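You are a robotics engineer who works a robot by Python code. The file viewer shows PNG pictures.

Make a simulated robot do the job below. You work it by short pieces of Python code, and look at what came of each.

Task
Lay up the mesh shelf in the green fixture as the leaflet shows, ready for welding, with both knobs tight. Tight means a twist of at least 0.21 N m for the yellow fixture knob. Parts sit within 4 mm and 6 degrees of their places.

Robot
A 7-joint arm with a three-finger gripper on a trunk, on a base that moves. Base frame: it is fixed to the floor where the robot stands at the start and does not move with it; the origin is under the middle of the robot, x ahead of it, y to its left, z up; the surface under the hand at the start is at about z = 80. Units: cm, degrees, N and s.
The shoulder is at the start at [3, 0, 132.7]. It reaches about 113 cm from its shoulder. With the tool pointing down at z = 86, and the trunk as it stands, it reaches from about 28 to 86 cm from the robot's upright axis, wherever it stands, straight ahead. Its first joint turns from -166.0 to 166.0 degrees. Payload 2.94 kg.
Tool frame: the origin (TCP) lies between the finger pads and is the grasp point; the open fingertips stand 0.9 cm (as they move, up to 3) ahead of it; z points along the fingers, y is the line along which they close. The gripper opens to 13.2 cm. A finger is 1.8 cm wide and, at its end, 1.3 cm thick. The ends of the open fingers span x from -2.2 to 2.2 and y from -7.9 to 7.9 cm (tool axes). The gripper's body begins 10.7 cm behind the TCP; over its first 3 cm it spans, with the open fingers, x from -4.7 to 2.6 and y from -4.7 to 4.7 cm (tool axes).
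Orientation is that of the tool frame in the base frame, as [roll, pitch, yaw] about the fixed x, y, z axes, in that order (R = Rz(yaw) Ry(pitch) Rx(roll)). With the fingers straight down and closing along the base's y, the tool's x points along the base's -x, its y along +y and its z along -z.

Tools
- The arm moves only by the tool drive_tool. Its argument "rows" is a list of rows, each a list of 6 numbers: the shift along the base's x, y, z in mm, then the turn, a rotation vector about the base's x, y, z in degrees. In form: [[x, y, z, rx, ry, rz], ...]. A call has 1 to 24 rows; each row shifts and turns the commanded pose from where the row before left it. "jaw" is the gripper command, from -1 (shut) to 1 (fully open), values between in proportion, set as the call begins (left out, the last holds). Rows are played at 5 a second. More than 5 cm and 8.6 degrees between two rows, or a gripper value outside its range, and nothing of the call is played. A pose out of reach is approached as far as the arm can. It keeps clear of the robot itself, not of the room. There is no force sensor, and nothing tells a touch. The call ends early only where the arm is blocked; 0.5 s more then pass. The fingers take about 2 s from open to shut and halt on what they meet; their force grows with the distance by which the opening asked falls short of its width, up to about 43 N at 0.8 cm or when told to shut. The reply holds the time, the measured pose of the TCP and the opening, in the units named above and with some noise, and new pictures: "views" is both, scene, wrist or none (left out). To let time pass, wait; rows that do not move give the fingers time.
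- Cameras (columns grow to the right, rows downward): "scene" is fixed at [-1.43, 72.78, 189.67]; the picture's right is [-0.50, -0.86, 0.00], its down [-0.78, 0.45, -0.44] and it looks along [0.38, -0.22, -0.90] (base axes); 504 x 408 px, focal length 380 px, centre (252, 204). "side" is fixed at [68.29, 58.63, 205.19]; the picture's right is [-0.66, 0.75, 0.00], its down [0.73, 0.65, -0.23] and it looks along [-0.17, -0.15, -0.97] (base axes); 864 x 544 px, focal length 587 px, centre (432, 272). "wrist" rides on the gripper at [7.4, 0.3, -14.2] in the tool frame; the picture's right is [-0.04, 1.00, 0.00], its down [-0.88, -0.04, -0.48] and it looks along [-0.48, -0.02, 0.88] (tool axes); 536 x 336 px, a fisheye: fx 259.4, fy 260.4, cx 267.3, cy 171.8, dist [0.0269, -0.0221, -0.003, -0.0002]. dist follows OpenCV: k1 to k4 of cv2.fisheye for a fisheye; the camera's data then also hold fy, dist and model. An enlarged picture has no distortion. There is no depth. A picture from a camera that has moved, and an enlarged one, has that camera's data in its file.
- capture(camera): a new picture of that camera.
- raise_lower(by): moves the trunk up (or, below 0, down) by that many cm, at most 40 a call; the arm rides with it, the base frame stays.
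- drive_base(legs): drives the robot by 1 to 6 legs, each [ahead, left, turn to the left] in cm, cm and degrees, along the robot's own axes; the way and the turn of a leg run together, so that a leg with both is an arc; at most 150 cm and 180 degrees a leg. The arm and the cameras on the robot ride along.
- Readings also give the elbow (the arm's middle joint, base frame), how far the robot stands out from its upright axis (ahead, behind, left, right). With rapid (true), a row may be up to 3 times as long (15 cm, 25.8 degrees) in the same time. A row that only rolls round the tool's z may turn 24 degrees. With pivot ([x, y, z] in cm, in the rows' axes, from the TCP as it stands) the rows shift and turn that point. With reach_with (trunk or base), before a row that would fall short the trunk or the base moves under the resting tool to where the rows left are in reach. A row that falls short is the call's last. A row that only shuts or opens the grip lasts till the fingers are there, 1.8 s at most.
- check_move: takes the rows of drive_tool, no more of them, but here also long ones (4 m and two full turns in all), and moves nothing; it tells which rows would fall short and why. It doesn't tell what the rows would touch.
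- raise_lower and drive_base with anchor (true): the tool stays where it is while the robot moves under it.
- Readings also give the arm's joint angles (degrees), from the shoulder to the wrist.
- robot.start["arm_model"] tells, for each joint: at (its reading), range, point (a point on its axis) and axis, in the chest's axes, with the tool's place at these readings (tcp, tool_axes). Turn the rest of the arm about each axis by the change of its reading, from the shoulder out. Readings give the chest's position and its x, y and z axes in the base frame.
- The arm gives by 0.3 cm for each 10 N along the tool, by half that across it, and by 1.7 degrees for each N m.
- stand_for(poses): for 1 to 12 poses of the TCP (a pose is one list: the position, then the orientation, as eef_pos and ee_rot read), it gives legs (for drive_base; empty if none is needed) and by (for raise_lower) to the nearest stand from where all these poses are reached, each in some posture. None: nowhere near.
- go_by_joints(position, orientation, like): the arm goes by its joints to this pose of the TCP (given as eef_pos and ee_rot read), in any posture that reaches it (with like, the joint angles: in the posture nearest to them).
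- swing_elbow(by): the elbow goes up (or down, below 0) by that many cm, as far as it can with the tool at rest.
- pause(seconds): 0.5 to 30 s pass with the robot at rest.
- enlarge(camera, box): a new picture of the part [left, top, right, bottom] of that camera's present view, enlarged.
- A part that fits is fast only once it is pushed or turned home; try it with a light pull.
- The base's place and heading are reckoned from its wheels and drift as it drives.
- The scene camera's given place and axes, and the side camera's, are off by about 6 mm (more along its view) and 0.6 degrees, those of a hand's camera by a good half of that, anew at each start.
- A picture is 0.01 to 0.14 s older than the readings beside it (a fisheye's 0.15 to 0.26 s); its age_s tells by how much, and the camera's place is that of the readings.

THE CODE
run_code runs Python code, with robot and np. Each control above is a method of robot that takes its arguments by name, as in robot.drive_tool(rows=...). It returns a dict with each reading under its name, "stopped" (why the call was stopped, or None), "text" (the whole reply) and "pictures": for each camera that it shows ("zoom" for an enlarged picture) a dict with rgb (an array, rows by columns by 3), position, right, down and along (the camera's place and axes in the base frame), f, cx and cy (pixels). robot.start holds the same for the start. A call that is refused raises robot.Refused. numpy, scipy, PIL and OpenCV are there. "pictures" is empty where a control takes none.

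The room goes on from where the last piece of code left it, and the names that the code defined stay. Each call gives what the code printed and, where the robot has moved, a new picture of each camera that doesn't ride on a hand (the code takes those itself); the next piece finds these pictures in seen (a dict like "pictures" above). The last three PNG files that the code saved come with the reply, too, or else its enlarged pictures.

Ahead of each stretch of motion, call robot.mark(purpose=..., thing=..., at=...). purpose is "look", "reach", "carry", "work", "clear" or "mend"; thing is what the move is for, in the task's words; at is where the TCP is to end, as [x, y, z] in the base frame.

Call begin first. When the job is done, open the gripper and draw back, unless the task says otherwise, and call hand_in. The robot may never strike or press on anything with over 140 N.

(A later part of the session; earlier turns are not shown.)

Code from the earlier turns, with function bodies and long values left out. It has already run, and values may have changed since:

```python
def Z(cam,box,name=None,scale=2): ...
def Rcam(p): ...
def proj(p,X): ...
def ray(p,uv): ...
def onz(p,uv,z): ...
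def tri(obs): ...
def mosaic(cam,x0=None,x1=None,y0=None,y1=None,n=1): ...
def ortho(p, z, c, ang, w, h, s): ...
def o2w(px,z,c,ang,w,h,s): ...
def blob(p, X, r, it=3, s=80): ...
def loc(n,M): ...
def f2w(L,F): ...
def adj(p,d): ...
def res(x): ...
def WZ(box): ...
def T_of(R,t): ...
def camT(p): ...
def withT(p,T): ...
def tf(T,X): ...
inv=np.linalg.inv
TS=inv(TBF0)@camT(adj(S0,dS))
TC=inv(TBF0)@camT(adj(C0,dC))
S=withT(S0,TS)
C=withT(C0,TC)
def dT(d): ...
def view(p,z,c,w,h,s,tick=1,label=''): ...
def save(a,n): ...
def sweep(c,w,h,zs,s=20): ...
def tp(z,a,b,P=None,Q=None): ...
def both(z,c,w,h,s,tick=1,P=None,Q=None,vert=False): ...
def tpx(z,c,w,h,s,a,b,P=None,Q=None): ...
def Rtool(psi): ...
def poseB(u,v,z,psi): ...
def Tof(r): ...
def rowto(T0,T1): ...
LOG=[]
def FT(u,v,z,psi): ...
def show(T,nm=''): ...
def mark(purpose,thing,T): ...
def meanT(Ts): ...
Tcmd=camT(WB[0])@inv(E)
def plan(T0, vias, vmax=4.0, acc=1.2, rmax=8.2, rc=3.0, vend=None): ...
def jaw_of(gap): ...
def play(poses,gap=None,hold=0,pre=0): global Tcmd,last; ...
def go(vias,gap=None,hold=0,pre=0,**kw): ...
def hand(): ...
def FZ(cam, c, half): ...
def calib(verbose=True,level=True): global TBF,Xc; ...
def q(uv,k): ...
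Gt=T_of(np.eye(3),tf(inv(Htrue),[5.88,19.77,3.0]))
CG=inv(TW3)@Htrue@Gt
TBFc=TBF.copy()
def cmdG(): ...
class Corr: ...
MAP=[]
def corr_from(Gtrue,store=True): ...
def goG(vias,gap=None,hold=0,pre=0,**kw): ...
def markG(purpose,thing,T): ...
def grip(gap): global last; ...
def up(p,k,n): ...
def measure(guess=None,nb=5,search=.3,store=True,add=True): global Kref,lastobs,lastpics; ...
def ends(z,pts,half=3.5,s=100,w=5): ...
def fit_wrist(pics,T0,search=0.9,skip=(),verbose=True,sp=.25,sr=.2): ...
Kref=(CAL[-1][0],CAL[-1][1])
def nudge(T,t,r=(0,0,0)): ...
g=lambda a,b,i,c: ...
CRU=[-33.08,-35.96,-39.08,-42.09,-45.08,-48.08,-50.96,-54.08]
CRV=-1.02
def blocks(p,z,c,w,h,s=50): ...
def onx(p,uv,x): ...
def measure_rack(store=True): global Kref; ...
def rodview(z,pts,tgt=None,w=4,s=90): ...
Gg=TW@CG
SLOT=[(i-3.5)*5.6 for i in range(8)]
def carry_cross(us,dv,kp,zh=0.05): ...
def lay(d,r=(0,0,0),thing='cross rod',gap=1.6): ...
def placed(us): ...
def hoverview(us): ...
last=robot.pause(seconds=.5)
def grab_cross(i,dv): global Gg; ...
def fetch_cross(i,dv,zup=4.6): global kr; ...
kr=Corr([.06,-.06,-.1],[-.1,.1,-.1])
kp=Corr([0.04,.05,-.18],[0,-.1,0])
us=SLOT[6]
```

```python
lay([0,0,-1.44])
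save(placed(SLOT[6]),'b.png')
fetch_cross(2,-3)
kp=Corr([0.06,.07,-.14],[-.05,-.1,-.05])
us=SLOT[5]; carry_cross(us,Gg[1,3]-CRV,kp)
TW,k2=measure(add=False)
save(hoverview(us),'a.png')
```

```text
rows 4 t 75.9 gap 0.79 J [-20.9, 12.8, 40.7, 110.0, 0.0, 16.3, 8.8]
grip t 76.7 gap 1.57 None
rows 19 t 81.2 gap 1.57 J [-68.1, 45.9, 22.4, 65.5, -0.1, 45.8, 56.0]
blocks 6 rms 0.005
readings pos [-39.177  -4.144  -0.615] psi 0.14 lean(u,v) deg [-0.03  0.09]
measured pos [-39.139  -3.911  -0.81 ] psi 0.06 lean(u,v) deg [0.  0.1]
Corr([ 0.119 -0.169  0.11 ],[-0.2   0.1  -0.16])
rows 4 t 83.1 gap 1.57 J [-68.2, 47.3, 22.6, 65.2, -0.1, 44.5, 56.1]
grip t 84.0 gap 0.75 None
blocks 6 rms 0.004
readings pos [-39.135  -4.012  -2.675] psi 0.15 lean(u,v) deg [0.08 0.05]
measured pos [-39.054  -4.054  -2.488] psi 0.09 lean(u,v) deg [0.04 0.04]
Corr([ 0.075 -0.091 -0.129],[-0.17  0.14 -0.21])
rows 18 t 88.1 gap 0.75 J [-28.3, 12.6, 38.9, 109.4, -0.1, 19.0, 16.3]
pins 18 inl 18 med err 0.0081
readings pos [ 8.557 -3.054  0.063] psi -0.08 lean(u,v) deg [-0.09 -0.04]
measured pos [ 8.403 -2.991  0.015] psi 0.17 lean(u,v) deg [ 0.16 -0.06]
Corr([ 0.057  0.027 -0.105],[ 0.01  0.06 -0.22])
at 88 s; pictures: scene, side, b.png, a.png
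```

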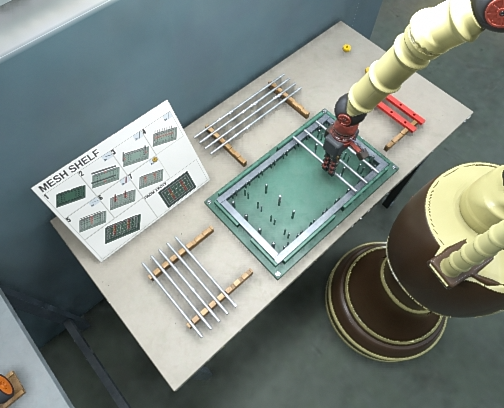

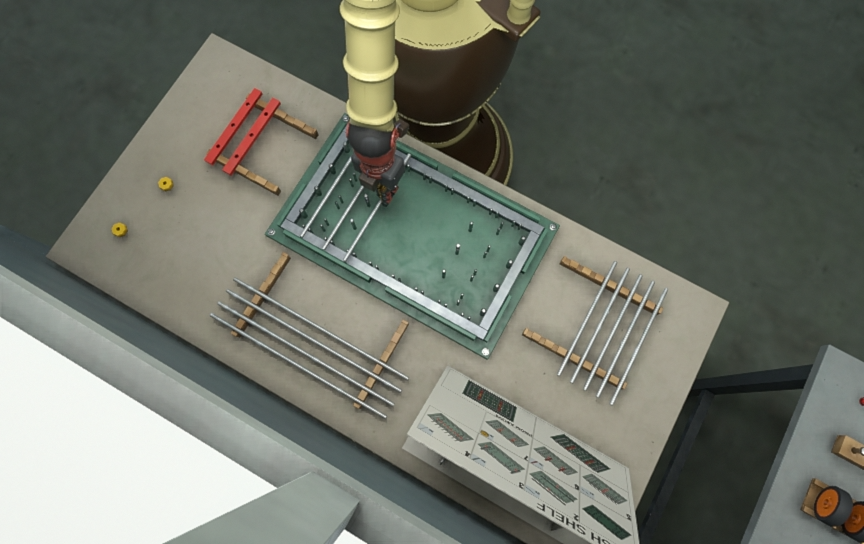

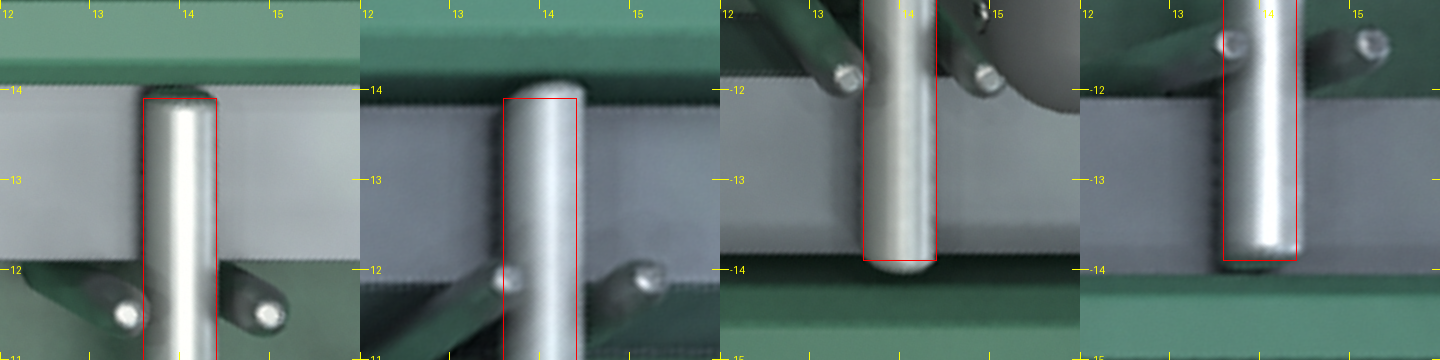

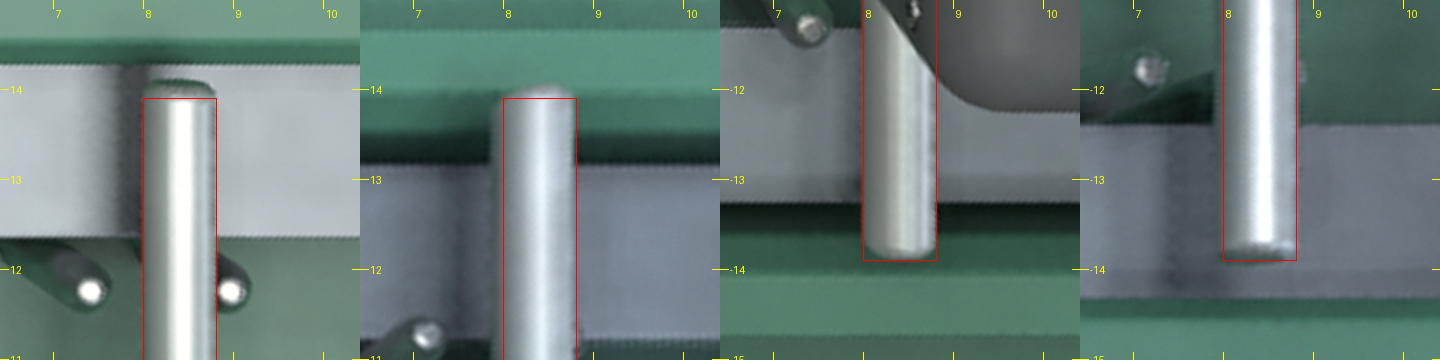

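```python
lay([-.02,-.13,-1.37])
save(placed(SLOT[5]),'b.png')
kr=Corr([.08,-.11,-.1],[-.15,.1,-.15])
fetch_cross(3,0)
kp=Corr([0.06,.0,-.12],[-.05,-.05,-.1])
us=SLOT[4]; carry_cross(us,Gg[1,3]-CRV,kp)
TW,k2=measure(add=False)
save(hoverview(us),'a.png')
```

```text
rows 4 t 89.2 gap 0.75 J [-28.4, 13.9, 39.7, 108.8, -0.1, 17.4, 16.3]
grip t 90.0 gap 1.56 None
rows 18 t 94.1 gap 1.56 J [-67.5, 52.6, 18.3, 57.7, 0.1, 51.3, 55.3]
blocks 5 rms 0.006
readings pos [-42.167  -1.277  -0.838] psi 0.28 lean(u,v) deg [ 0.28 -0.15]
measured pos [-42.169  -0.953  -0.599] psi 0.13 lean(u,v) deg [ 0.26 -0.17]
Corr([ 0.159 -0.177 -0.101],[ 0.02  0.36 -0.28])
rows 4 t 95.3 gap 1.56 J [-67.5, 53.9, 18.9, 57.2, 0.0, 49.6, 55.9]
grip t 96.5 gap 0.76 None
blocks 4 rms 0.006
readings pos [-42.286  -0.912  -2.64 ] psi -0.25 lean(u,v) deg [0.07 0.08]
measured pos [-42.117  -1.007  -2.626] psi -0.34 lean(u,v) deg [0.08 0.08]
Corr([ 0.162 -0.163 -0.054],[-0.18  0.25  0.15])
rows 18 t 100.6 gap 0.76 J [-33.8, 15.9, 38.6, 102.0, -0.3, 23.2, 21.9]
pins 28 inl 21 med err 0.0135
readings pos [2.828 0.18  0.324] psi 0.11 lean(u,v) deg [0.27 0.08]
measured pos [2.84  0.134 0.126] psi 0.15 lean(u,v) deg [0.15 0.06]
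Corr([ 0.02  -0.121 -0.196],[-0.11  0.1  -0.25])
at 101 s; pictures: scene, side, b.png, a.png
```

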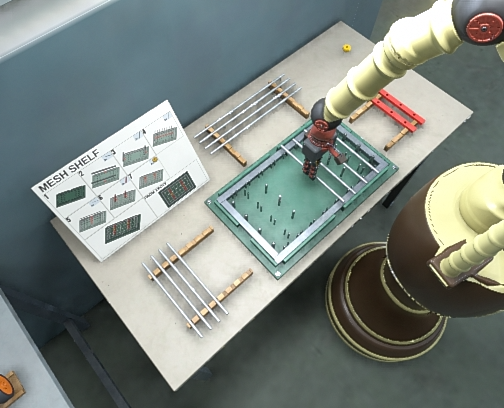

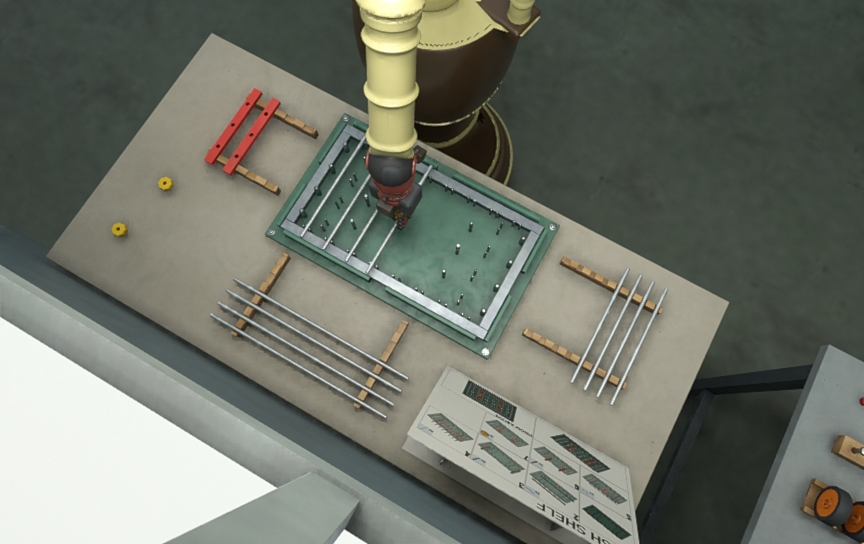

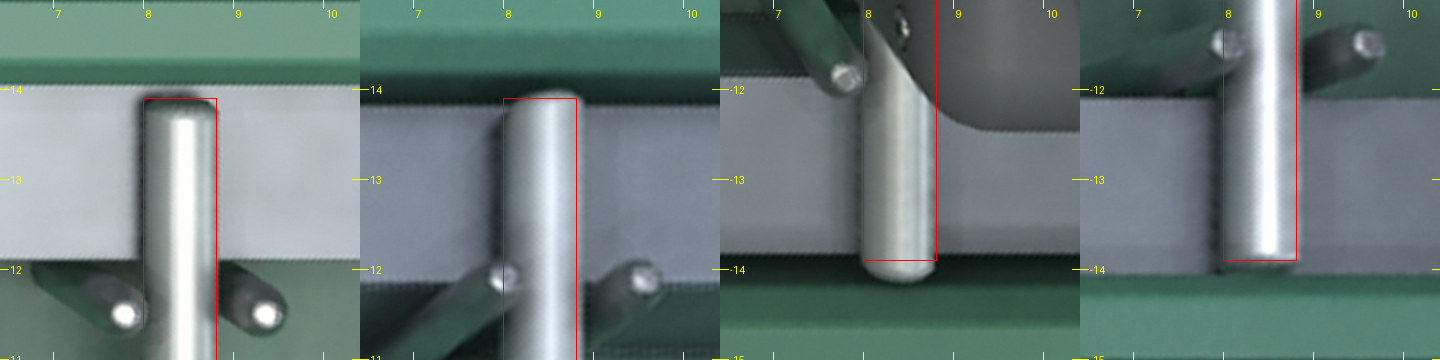

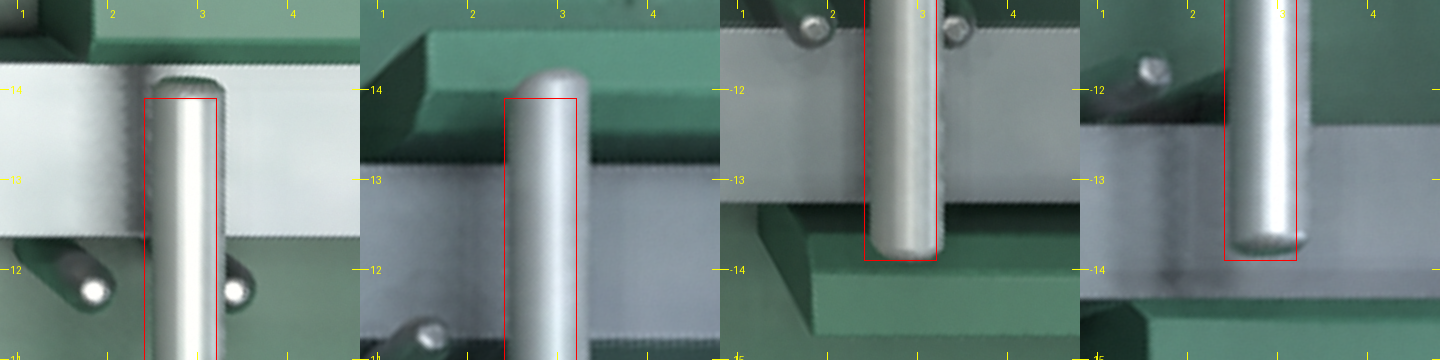

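```python
lay([-.07,-.15,-1.56])
save(placed(SLOT[4]),'b.png')
kr=Corr([.17,-.18,-.07],[-.1,.25,-.1])
fetch_cross(4,0)
kp=Corr([0.02,-.13,-.17],[-.05,.05,-.1])
us=SLOT[3]; carry_cross(us,Gg[1,3]-CRV,kp)
TW,k2=measure(add=False)
save(hoverview(us),'a.png')
```

```text
rows 4 t 101.7 gap 0.76 J [-33.9, 17.3, 39.4, 101.3, -0.3, 21.7, 22.0]
grip t 102.6 gap 1.57 None
rows 18 t 106.8 gap 1.57 J [-68.8, 57.1, 14.9, 53.5, 0.1, 53.9, 56.5]
blocks 4 rms 0.007
readings pos [-44.969  -1.052  -0.677] psi 0.06 lean(u,v) deg [-0.22  0.11]
measured pos [-45.086  -1.014  -0.567] psi -0.00 lean(u,v) deg [-0.25  0.1 ]
Corr([ 0.176 -0.186 -0.103],[-0.2  0.  -0.1])
rows 4 t 107.9 gap 1.57 J [-68.8, 58.5, 15.3, 52.9, 0.1, 52.6, 56.5]
grip t 108.8 gap 0.77 None
blocks 3 rms 0.004
readings pos [-45.1    -1.042  -2.613] psi -0.07 lean(u,v) deg [-0.23 -0.02]
measured pos [-45.05   -0.977  -2.693] psi -0.10 lean(u,v) deg [-0.23 -0.01]
Corr([ 0.144 -0.227  0.033],[-0.12 -0.06  0.  ])
rows 17 t 112.7 gap 0.77 J [-39.9, 19.0, 36.3, 99.7, 0.0, 24.7, 27.7]
pins 15 inl 12 med err 0.0114
readings pos [-2.807  0.078 -0.094] psi -0.00 lean(u,v) deg [-0.   0.1]
measured pos [-2.864 -0.003 -0.021] psi 0.10 lean(u,v) deg [0.03 0.03]
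Corr([ 0.084 -0.084 -0.099],[-0.08  0.08 -0.2 ])
at 113 s; pictures: scene, side, b.png, a.png
```

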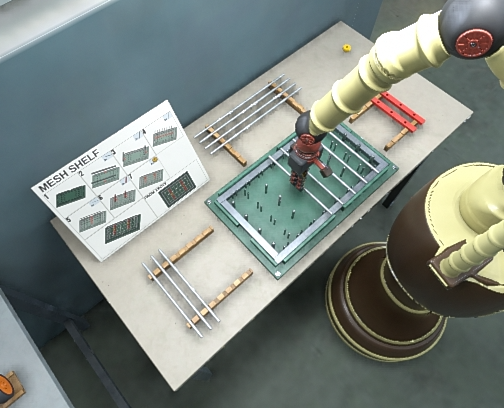

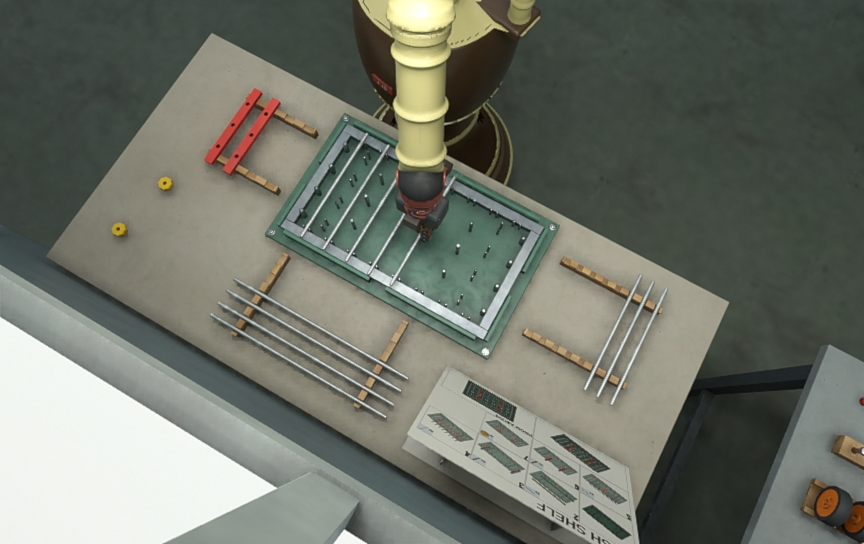

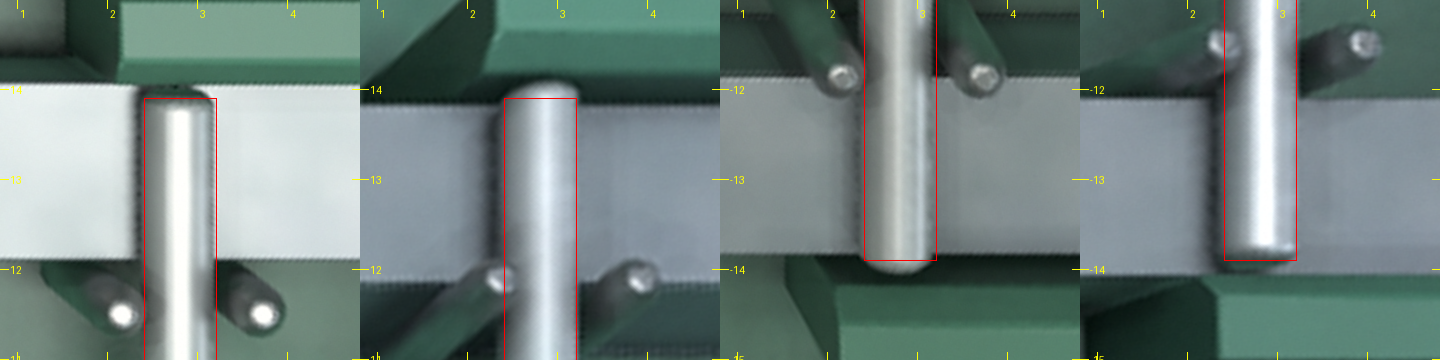

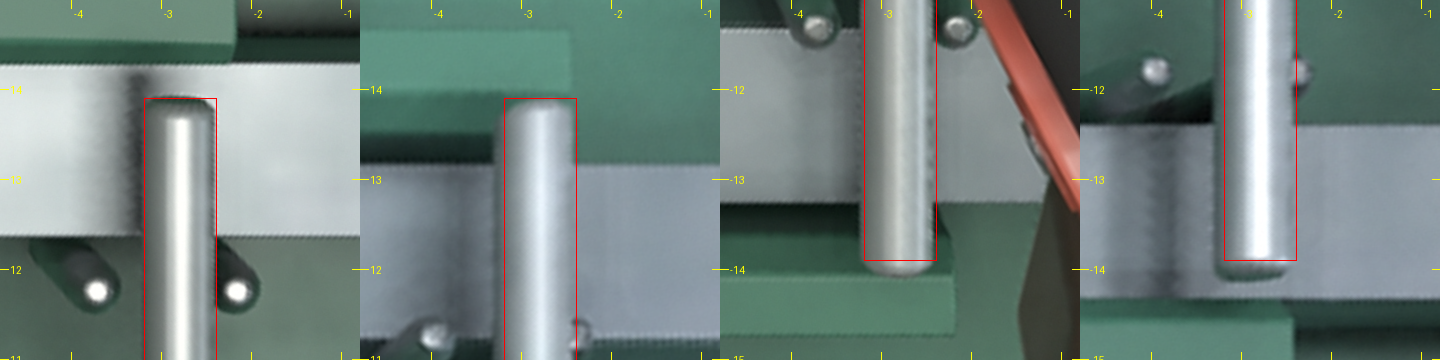

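```python
lay([.02,.07,-1.42])
save(placed(SLOT[3]),'b.png')
kr=Corr([.17,-.23,-.02],[-.15,.05,-.05])
fetch_cross(5,-3)
kp=Corr([0.07,-.06,-.1],[-.05,.05,-.1])
us=SLOT[2]; carry_cross(us,Gg[1,3]-CRV,kp)
TW,k2=measure(add=False)
save(hoverview(us),'a.png'); up(FZ('scene',[us,-3,2],6),1.6,'c.png')
```

```text
rows 4 t 113.9 gap 0.77 J [-39.8, 20.4, 36.9, 98.9, 0.0, 23.6, 27.6]
grip t 114.8 gap 1.55 None
rows 17 t 118.7 gap 1.55 J [-71.9, 58.5, 15.0, 49.9, 0.1, 56.3, 59.7]
blocks 3 rms 0.007
readings pos [-47.938  -4.297  -0.507] psi 0.06 lean(u,v) deg [ 0.1  -0.15]
measured pos [-48.074  -4.108  -0.601] psi 0.03 lean(u,v) deg [ 0.1  -0.15]
Corr([ 0.164 -0.142 -0.019],[-0.    0.14 -0.08])
rows 4 t 119.9 gap 1.55 J [-71.8, 60.2, 15.3, 49.0, 0.1, 55.2, 59.6]
grip t 121.1 gap 0.74 None
blocks 3 rms 0.006
readings pos [-48.35   -4.097  -2.578] psi 0.11 lean(u,v) deg [ 0.13 -0.21]
measured pos [-48.122  -4.087  -2.581] psi 0.08 lean(u,v) deg [ 0.12 -0.21]
Corr([ 0.207 -0.11  -0.018],[ 0.1   0.2  -0.14])
rows 17 t 125.0 gap 0.74 J [-47.1, 18.1, 37.8, 98.3, 0.0, 25.5, 35.0]
pins 22 inl 22 med err 0.0081
readings pos [-8.355 -2.93  -0.03 ] psi 0.03 lean(u,v) deg [0.06 0.07]
measured pos [-8.386 -3.058  0.074] psi 0.11 lean(u,v) deg [0.14 0.02]
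Corr([ 0.056 -0.069 -0.124],[-0.07  0.19 -0.21])
at 125 s; pictures: scene, side, b.png, a.png, c.png
```

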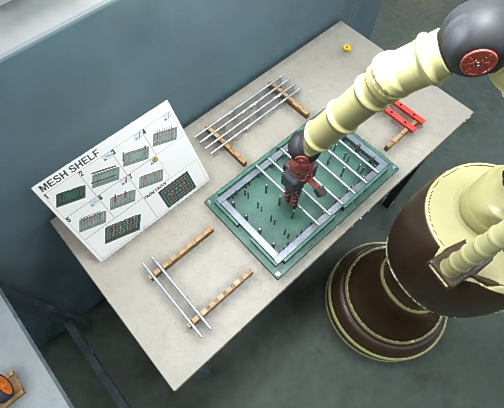

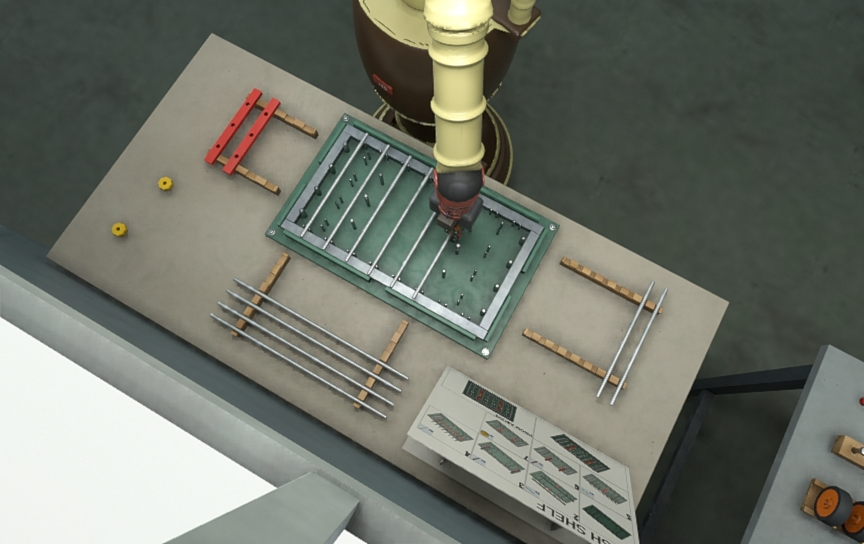

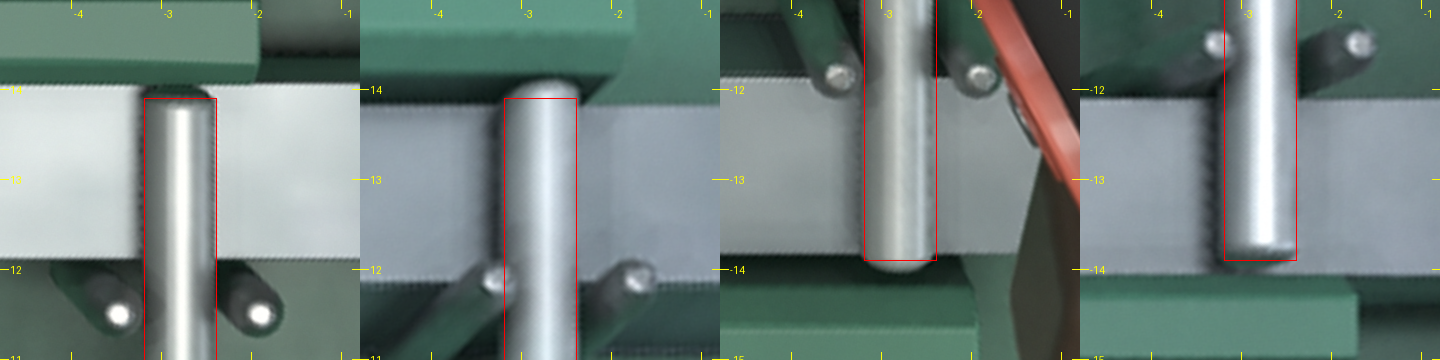

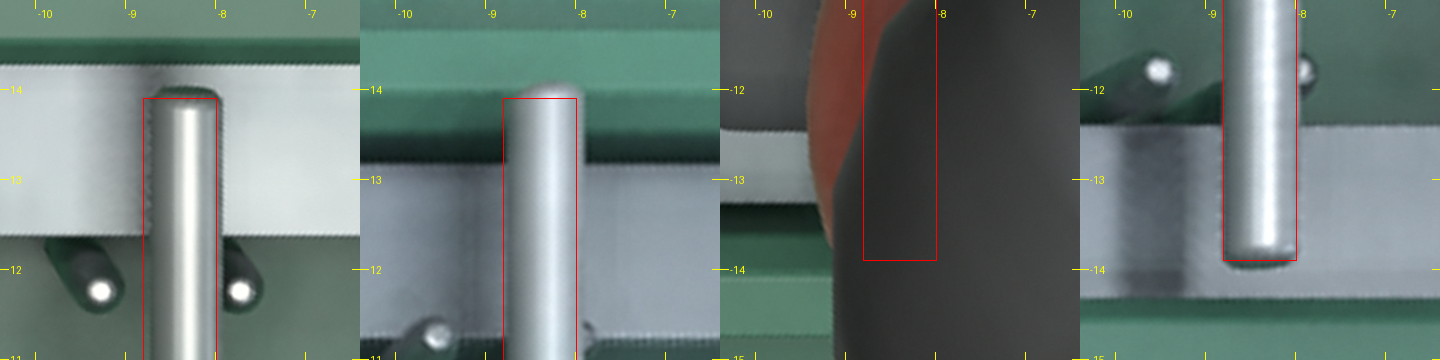

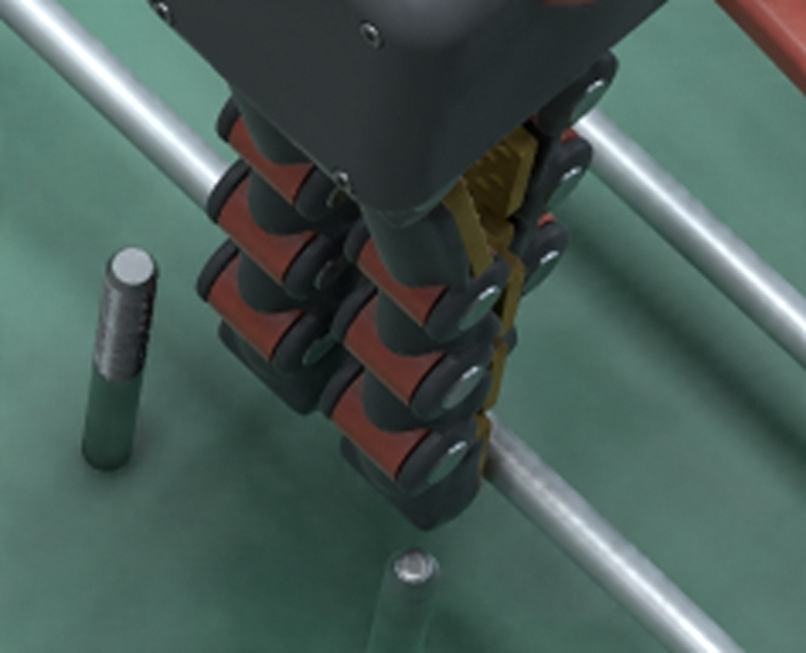

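```python
lay([-.03,-.04,-1.5],[0,0,.08])
save(placed(SLOT[2]),'b.png')
kr=Corr([.21,-.16,-.02],[-.0,.15,-.1])
fetch_cross(6,-3)
kp=Corr([0.07,-.09,-.1],[-.05,.1,-.1])
us=SLOT[1]; carry_cross(us,Gg[1,3]-CRV,kp)
TW,k2=measure(add=False)
save(hoverview(us),'a.png')
```

```text
rows 4 t 126.2 gap 0.74 J [-47.2, 19.7, 38.4, 97.4, 0.2, 24.3, 34.9]
grip t 127.2 gap 1.53 None
rows 16 t 131.2 gap 1.53 J [-72.8, 64.8, 10.2, 44.5, 0.1, 60.3, 60.7]
blocks 2 rms 0.002
readings pos [-50.854  -4.08   -0.518] psi -0.02 lean(u,v) deg [ 0.2  -0.12]
measured pos [-50.997  -4.005  -0.602] psi -0.03 lean(u,v) deg [ 0.19 -0.11]
Corr([ 0.247 -0.175 -0.018],[ 0.11  0.34 -0.07])
rows 4 t 132.3 gap 1.53 J [-72.8, 66.4, 10.4, 43.5, 0.1, 59.3, 60.7]
grip t 133.5 gap 0.74 None
blocks 2 rms 0.001
readings pos [-51.099  -3.991  -2.617] psi 0.12 lean(u,v) deg [-0.2  0.1]
measured pos [-50.993  -3.96   -2.63 ] psi 0.12 lean(u,v) deg [-0.2  0.1]
Corr([ 0.269 -0.229  0.03 ],[-0.07  0.01 -0.21])
rows 16 t 137.2 gap 0.74 J [-51.9, 22.9, 34.1, 94.5, 0.2, 28.4, 39.7]
pins 16 inl 16 med err 0.0062
readings pos [-14.009  -2.891   0.214] psi 0.01 lean(u,v) deg [ 0.11 -0.16]
measured pos [-14.007  -2.892   0.093] psi 0.05 lean(u,v) deg [ 0.17 -0.23]
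Corr([ 0.077 -0.137 -0.143],[ 0.18  0.27 -0.15])
at 137 s; pictures: scene, side, b.png, a.png
```

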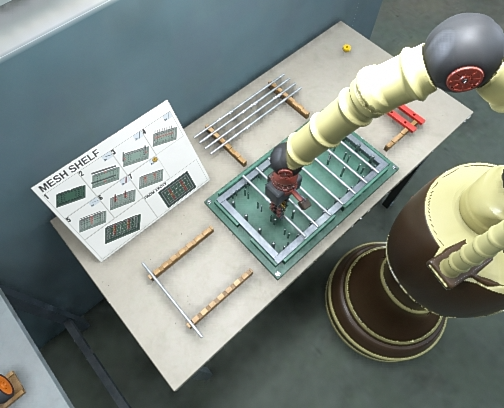

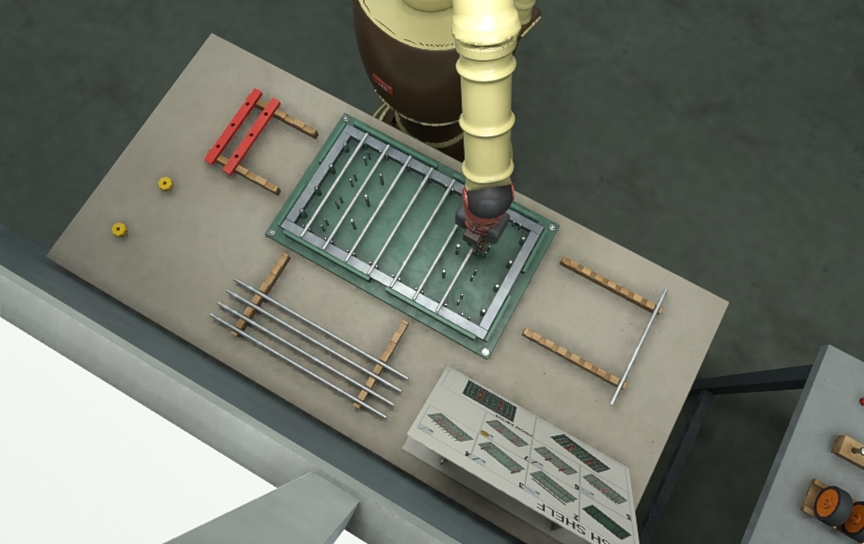

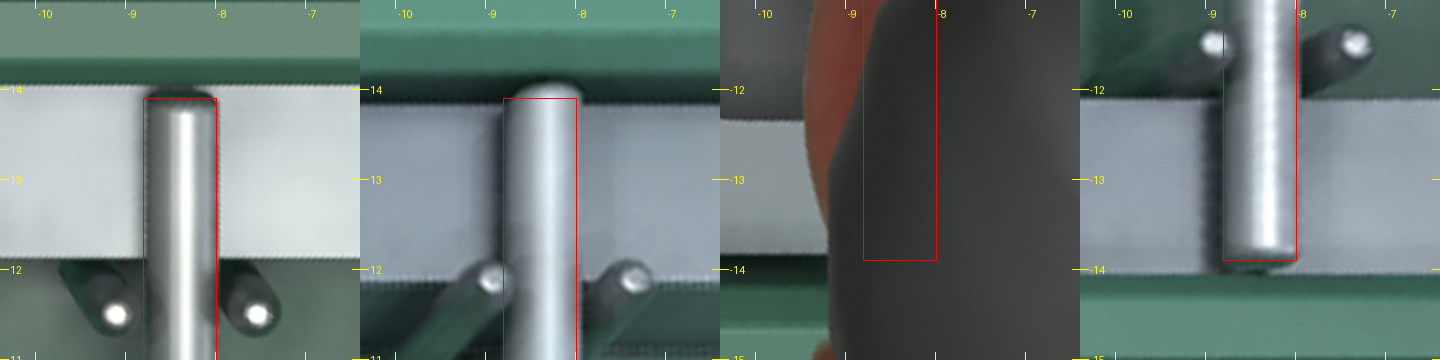

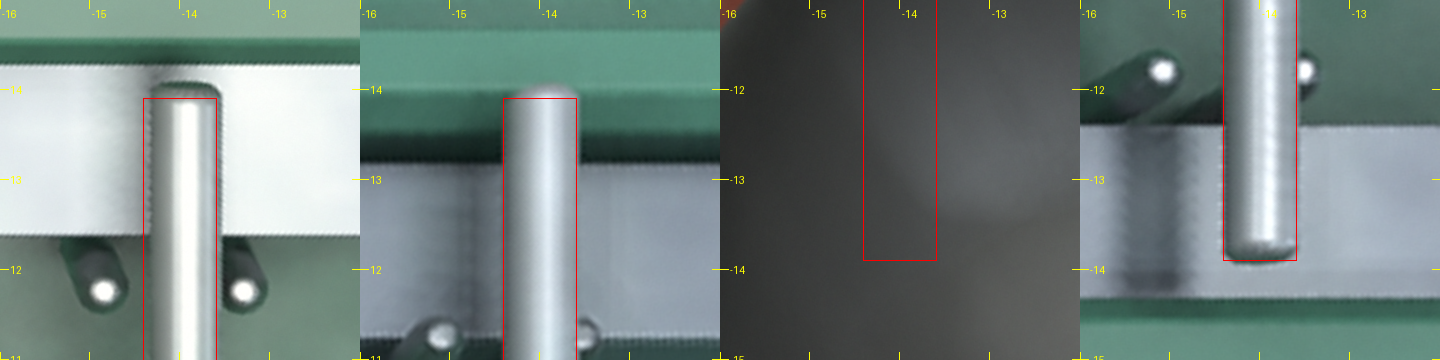

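```python
lay([-.04,-.08,-1.46])
save(placed(SLOT[1]),'b.png')
kr=Corr([.29,-.26,.02],[0,.15,-.1])
Ta=TBFc@kr(FT(CRU[7],CRV,4.6,0))@inv(Gt); Tb=TBFc@kr(FT(CRU[7],CRV,-2.6,0))@inv(Gt)
r=robot.check_move(rows=[rowto(Tcmd,Ta),rowto(Ta,Tb)]); print(r['text']); assert 'every row' in r['text']
fetch_cross(7,0)
kp=Corr([0.06,-.16,-.1],[0.05,.15,-.1])
us=SLOT[0]; carry_cross(us,Gg[1,3]-CRV,kp)
TW,k2=measure(add=False)
save(hoverview(us),'a.png')
```

```text
rows 4 t 138.9 gap 0.74 J [-52.1, 24.1, 34.8, 94.0, -0.1, 26.8, 40.1]
grip t 140.0 gap 1.57 None
every row is in reach
rows 16 t 143.6 gap 1.57 J [-72.1, 78.4, 2.4, 27.6, -0.1, 71.2, 60.1]
blocks 1 rms 0.0
readings pos [-54.084  -0.95   -0.734] psi 0.10 lean(u,v) deg [0.3  0.01]
measured pos [-54.099  -1.022  -0.731] psi 0.09 lean(u,v) deg [0.3  0.01]
Corr([ 0.309 -0.258  0.151],[-0.01  0.45 -0.19])
rows 4 t 144.9 gap 1.57 J [-72.1, 80.7, 2.1, 26.2, -0.1, 70.7, 60.1]
grip t 146.1 gap 0.74 None
blocks 2 rms 0.014
readings pos [-54.189  -1.158  -2.854] psi 0.05 lean(u,v) deg [ 0.35 -0.17]
measured pos [-54.111  -1.002  -2.511] psi -0.13 lean(u,v) deg [ 0.42 -0.2 ]
Corr([ 0.334 -0.276 -0.01 ],[0.2  0.66 0.  ])
rows 15 t 149.7 gap 0.74 J [-54.4, 28.5, 32.6, 84.7, -0.1, 33.9, 42.4]
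pins 6 inl 6 med err 0.0072
readings pos [-19.58    0.137   0.198] psi -0.12 lean(u,v) deg [ 0.3  -0.23]
measured pos [-19.632   0.02   -0.057] psi -0.05 lean(u,v) deg [ 0.29 -0.26]
Corr([ 0.092 -0.162  0.007],[ 0.31  0.44 -0.05])
at 150 s; pictures: scene, side, b.png, a.png
```

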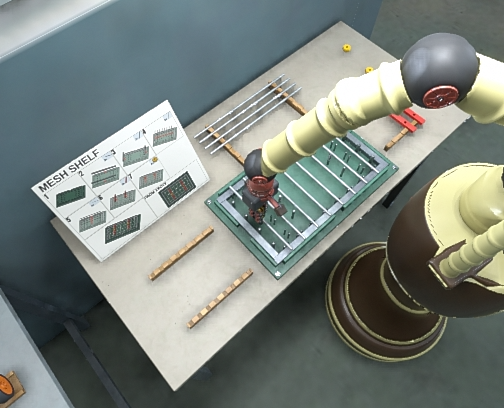

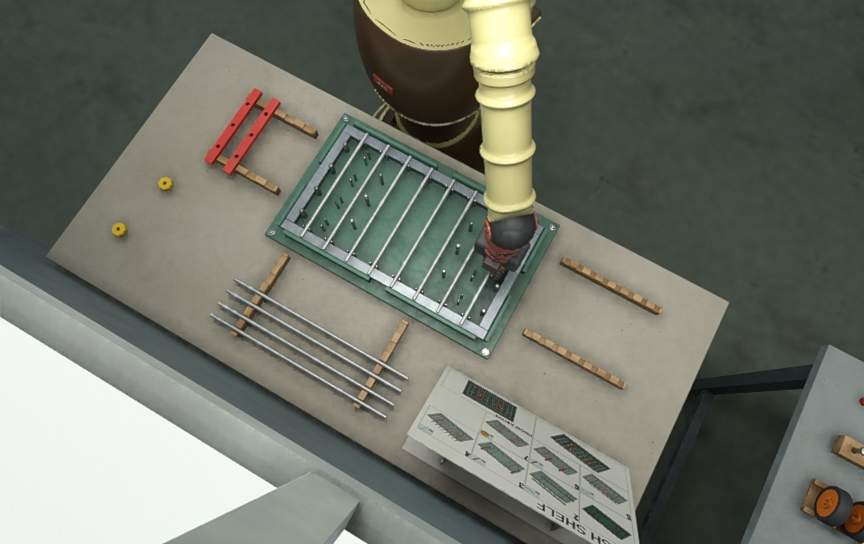

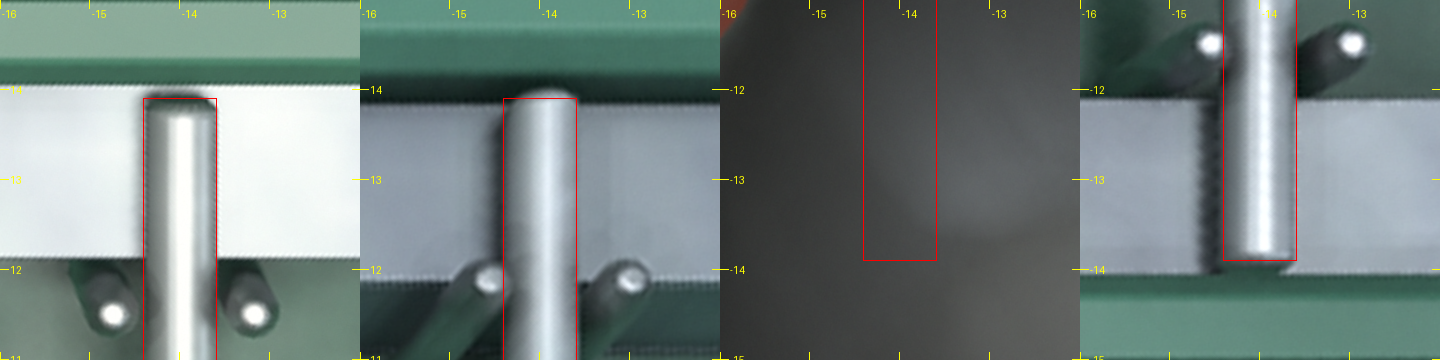

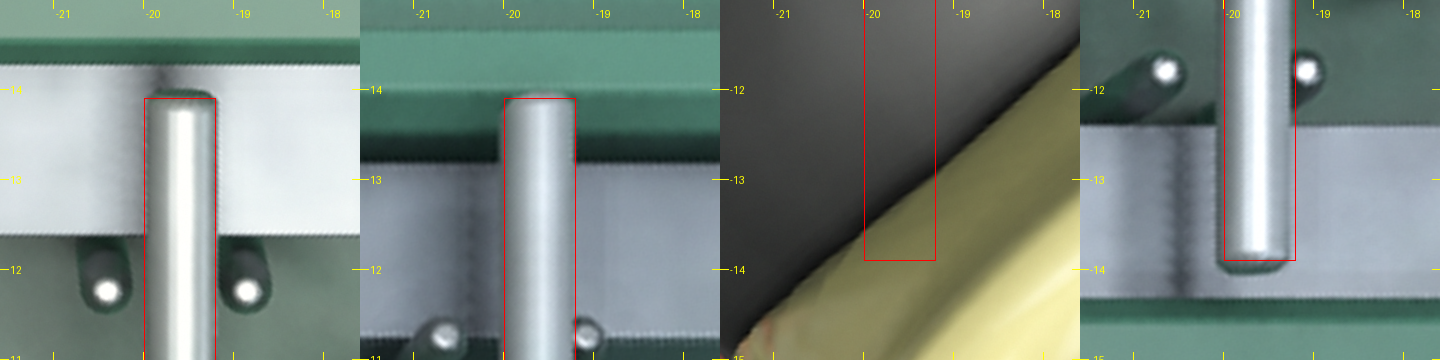

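```python
lay([0,0,-1.41],[0,0,.1])
save(placed(SLOT[0]),'b.png')
sv=withT(seen['side'],TS); cv_=withT(seen['scene'],TC)
save(np.vstack([view(S,-4.65,(20,48),90,30,14,5),view(C,-4.65,(20,48),90,30,14,5)]),'a.png')
print(TS[:3,3],TC[:3,3])
```

```text
rows 4 t 150.6 gap 0.74 J [-54.3, 29.5, 33.2, 84.4, 0.2, 32.4, 42.1]
grip t 151.7 gap 1.53 None
[-22.977  32.391 120.893] [-52.231 -32.767 105.497]
at 152 s; pictures: scene, side, b.png, a.png
```

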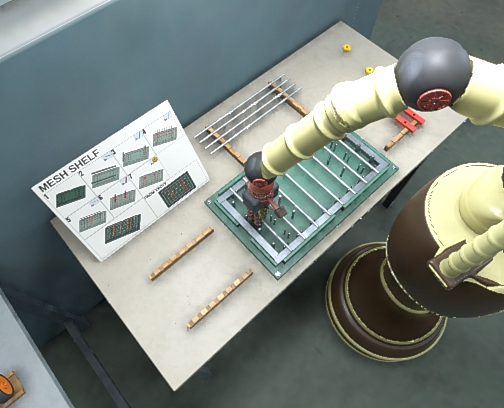

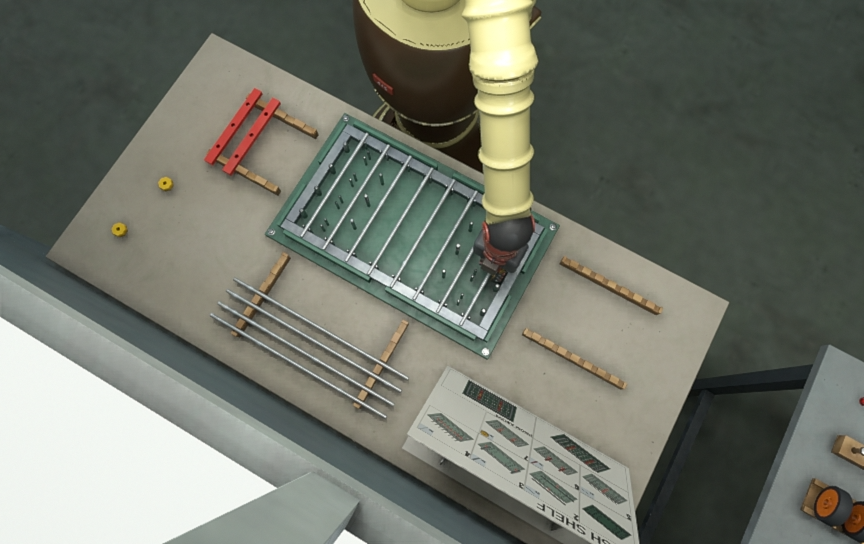

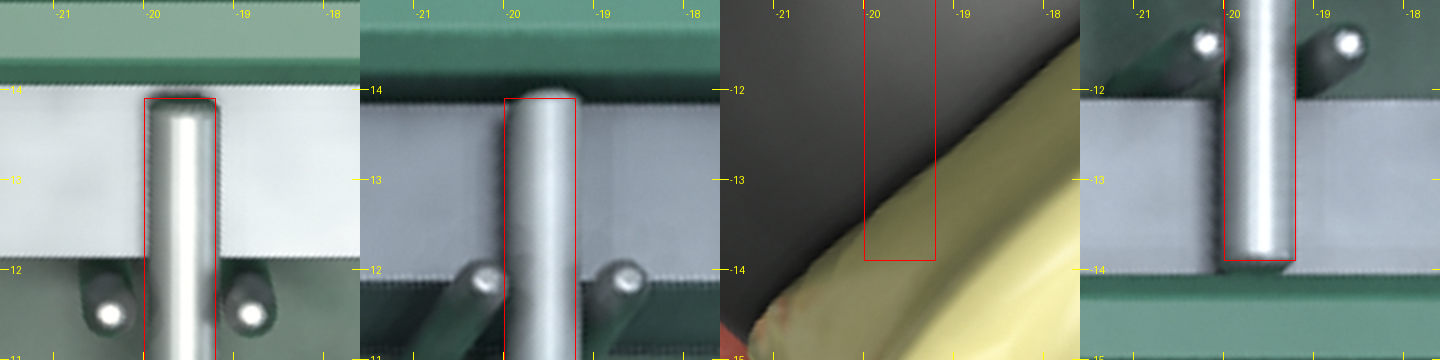

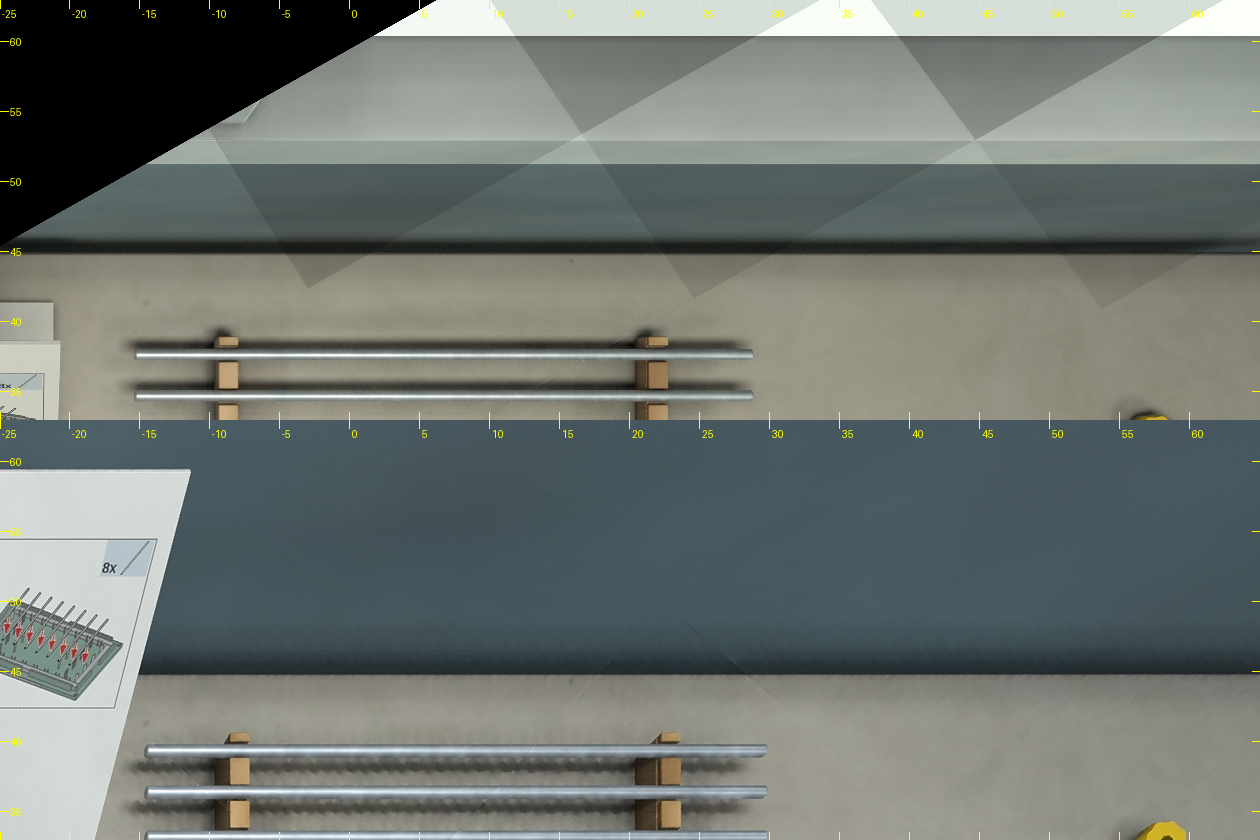

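```python
p=dict(Z('scene',[0,0,126,102])); p['cx']-=.5;p['cy']-=.5; pC=withT(p,TC)
im=view(pC,-4.65,(-25,140),60,90,8,10); save(im,'a.png'); up(p,1.5,'b.png')
```

```text
at 152 s; pictures: a.png, b.png
```

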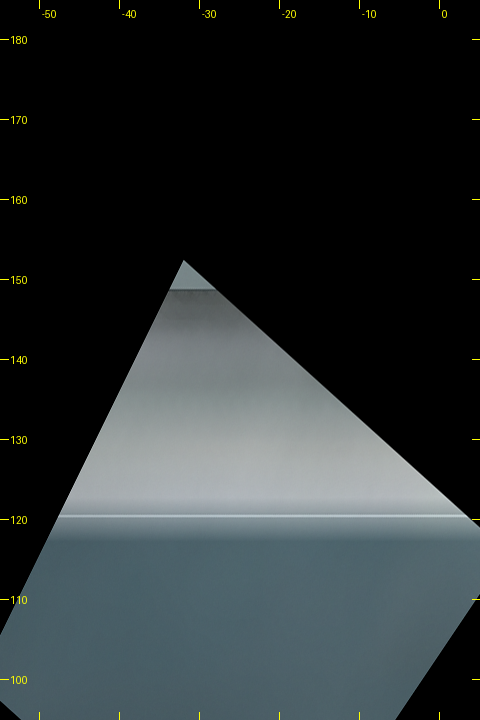

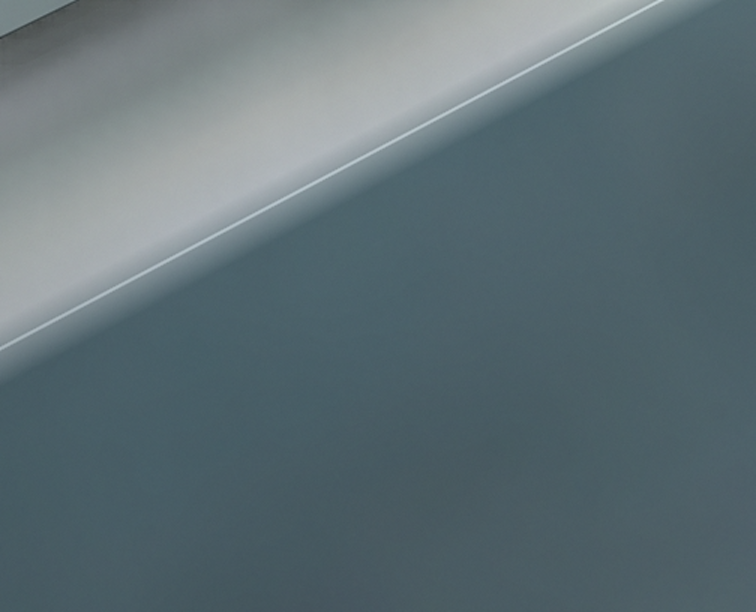

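```python
LRV=[28.68,31.54,34.67,37.54]; LRU=6.04; LRZ=-1.87
def rodline_v(p,z,u,v,du=1.5):
    im=ortho(p,z,(u,v),0,du,2.4,60).astype(np.float32).mean(1)
    b=(im[:,2]-im[:,0])/(im.mean(1)+20); vv=v-(np.arange(len(b))-(len(b)-1)/2)/60
    bg=np.median(np.r_[b[:20],b[-20:]]); m=b>bg+.45*(np.percentile(b,85)-bg); idx=np.where(m)[0]
    return (vv[idx[0]]+vv[idx[-1]])/2, vv[idx[0]]-vv[idx[-1]]
def look_long(j):
    global Kref
    TW,k=measure(add=False,nb=4)
    w=withT(WZ([215,0,320,115]),TW)
    a=rodline_v(w,LRZ,9.8,LRV[j]); b=rodline_v(w,LRZ,14.8,LRV[j]); print('rod seen at',np.round(a,3),np.round(b,3),'true',LRV[j])
    return TW,k,(a[0]*1.0+b[0]*0.0)-LRV[j],w
kl=Corr([.04,.08,0.0],[.25,-.1,.1])
def hover_long(j,zup=4.6):
    markG('reach','long rod',kl(FT(LRU,LRV[j],-2.6,90)))
    c=cmdG()
    goG([nudge(c,[0,0,zup-c[2,3]]),kl(FT(LRU,LRV[j],zup,90)),kl(FT(LRU,LRV[j],-.6,90))],vmax=4.5,acc=1.3,vend=.65,rc=[2.0,3],hold=2)
hover_long(0)
TW,k,dv,w=look_long(0)
save(view(w,LRZ,(11,LRV[0]+1),12,8,80),'a.png'); up(FZ('scene',[6,LRV[0],1],6),1.6,'b.png')
```

```text
rows 18 t 156.0 gap 1.53 J [-23.2, 48.7, 21.9, 60.1, 0.1, 48.7, -79.2]
pins 7 inl 7 med err 0.0043
readings pos [ 6.145 28.736 -0.559] psi 90.17 lean(u,v) deg [ 0.04 -0.11]
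measured pos [ 6.055 28.761 -0.624] psi 90.32 lean(u,v) deg [-0.07 -0.1 ]
Corr([ 0.025 -0.001  0.024],[ 0.35 -0.17 -0.22])
rod seen at [28.68  0.75] [28.68  0.75] true 28.68
at 156 s; pictures: scene, side, a.png, b.png
```

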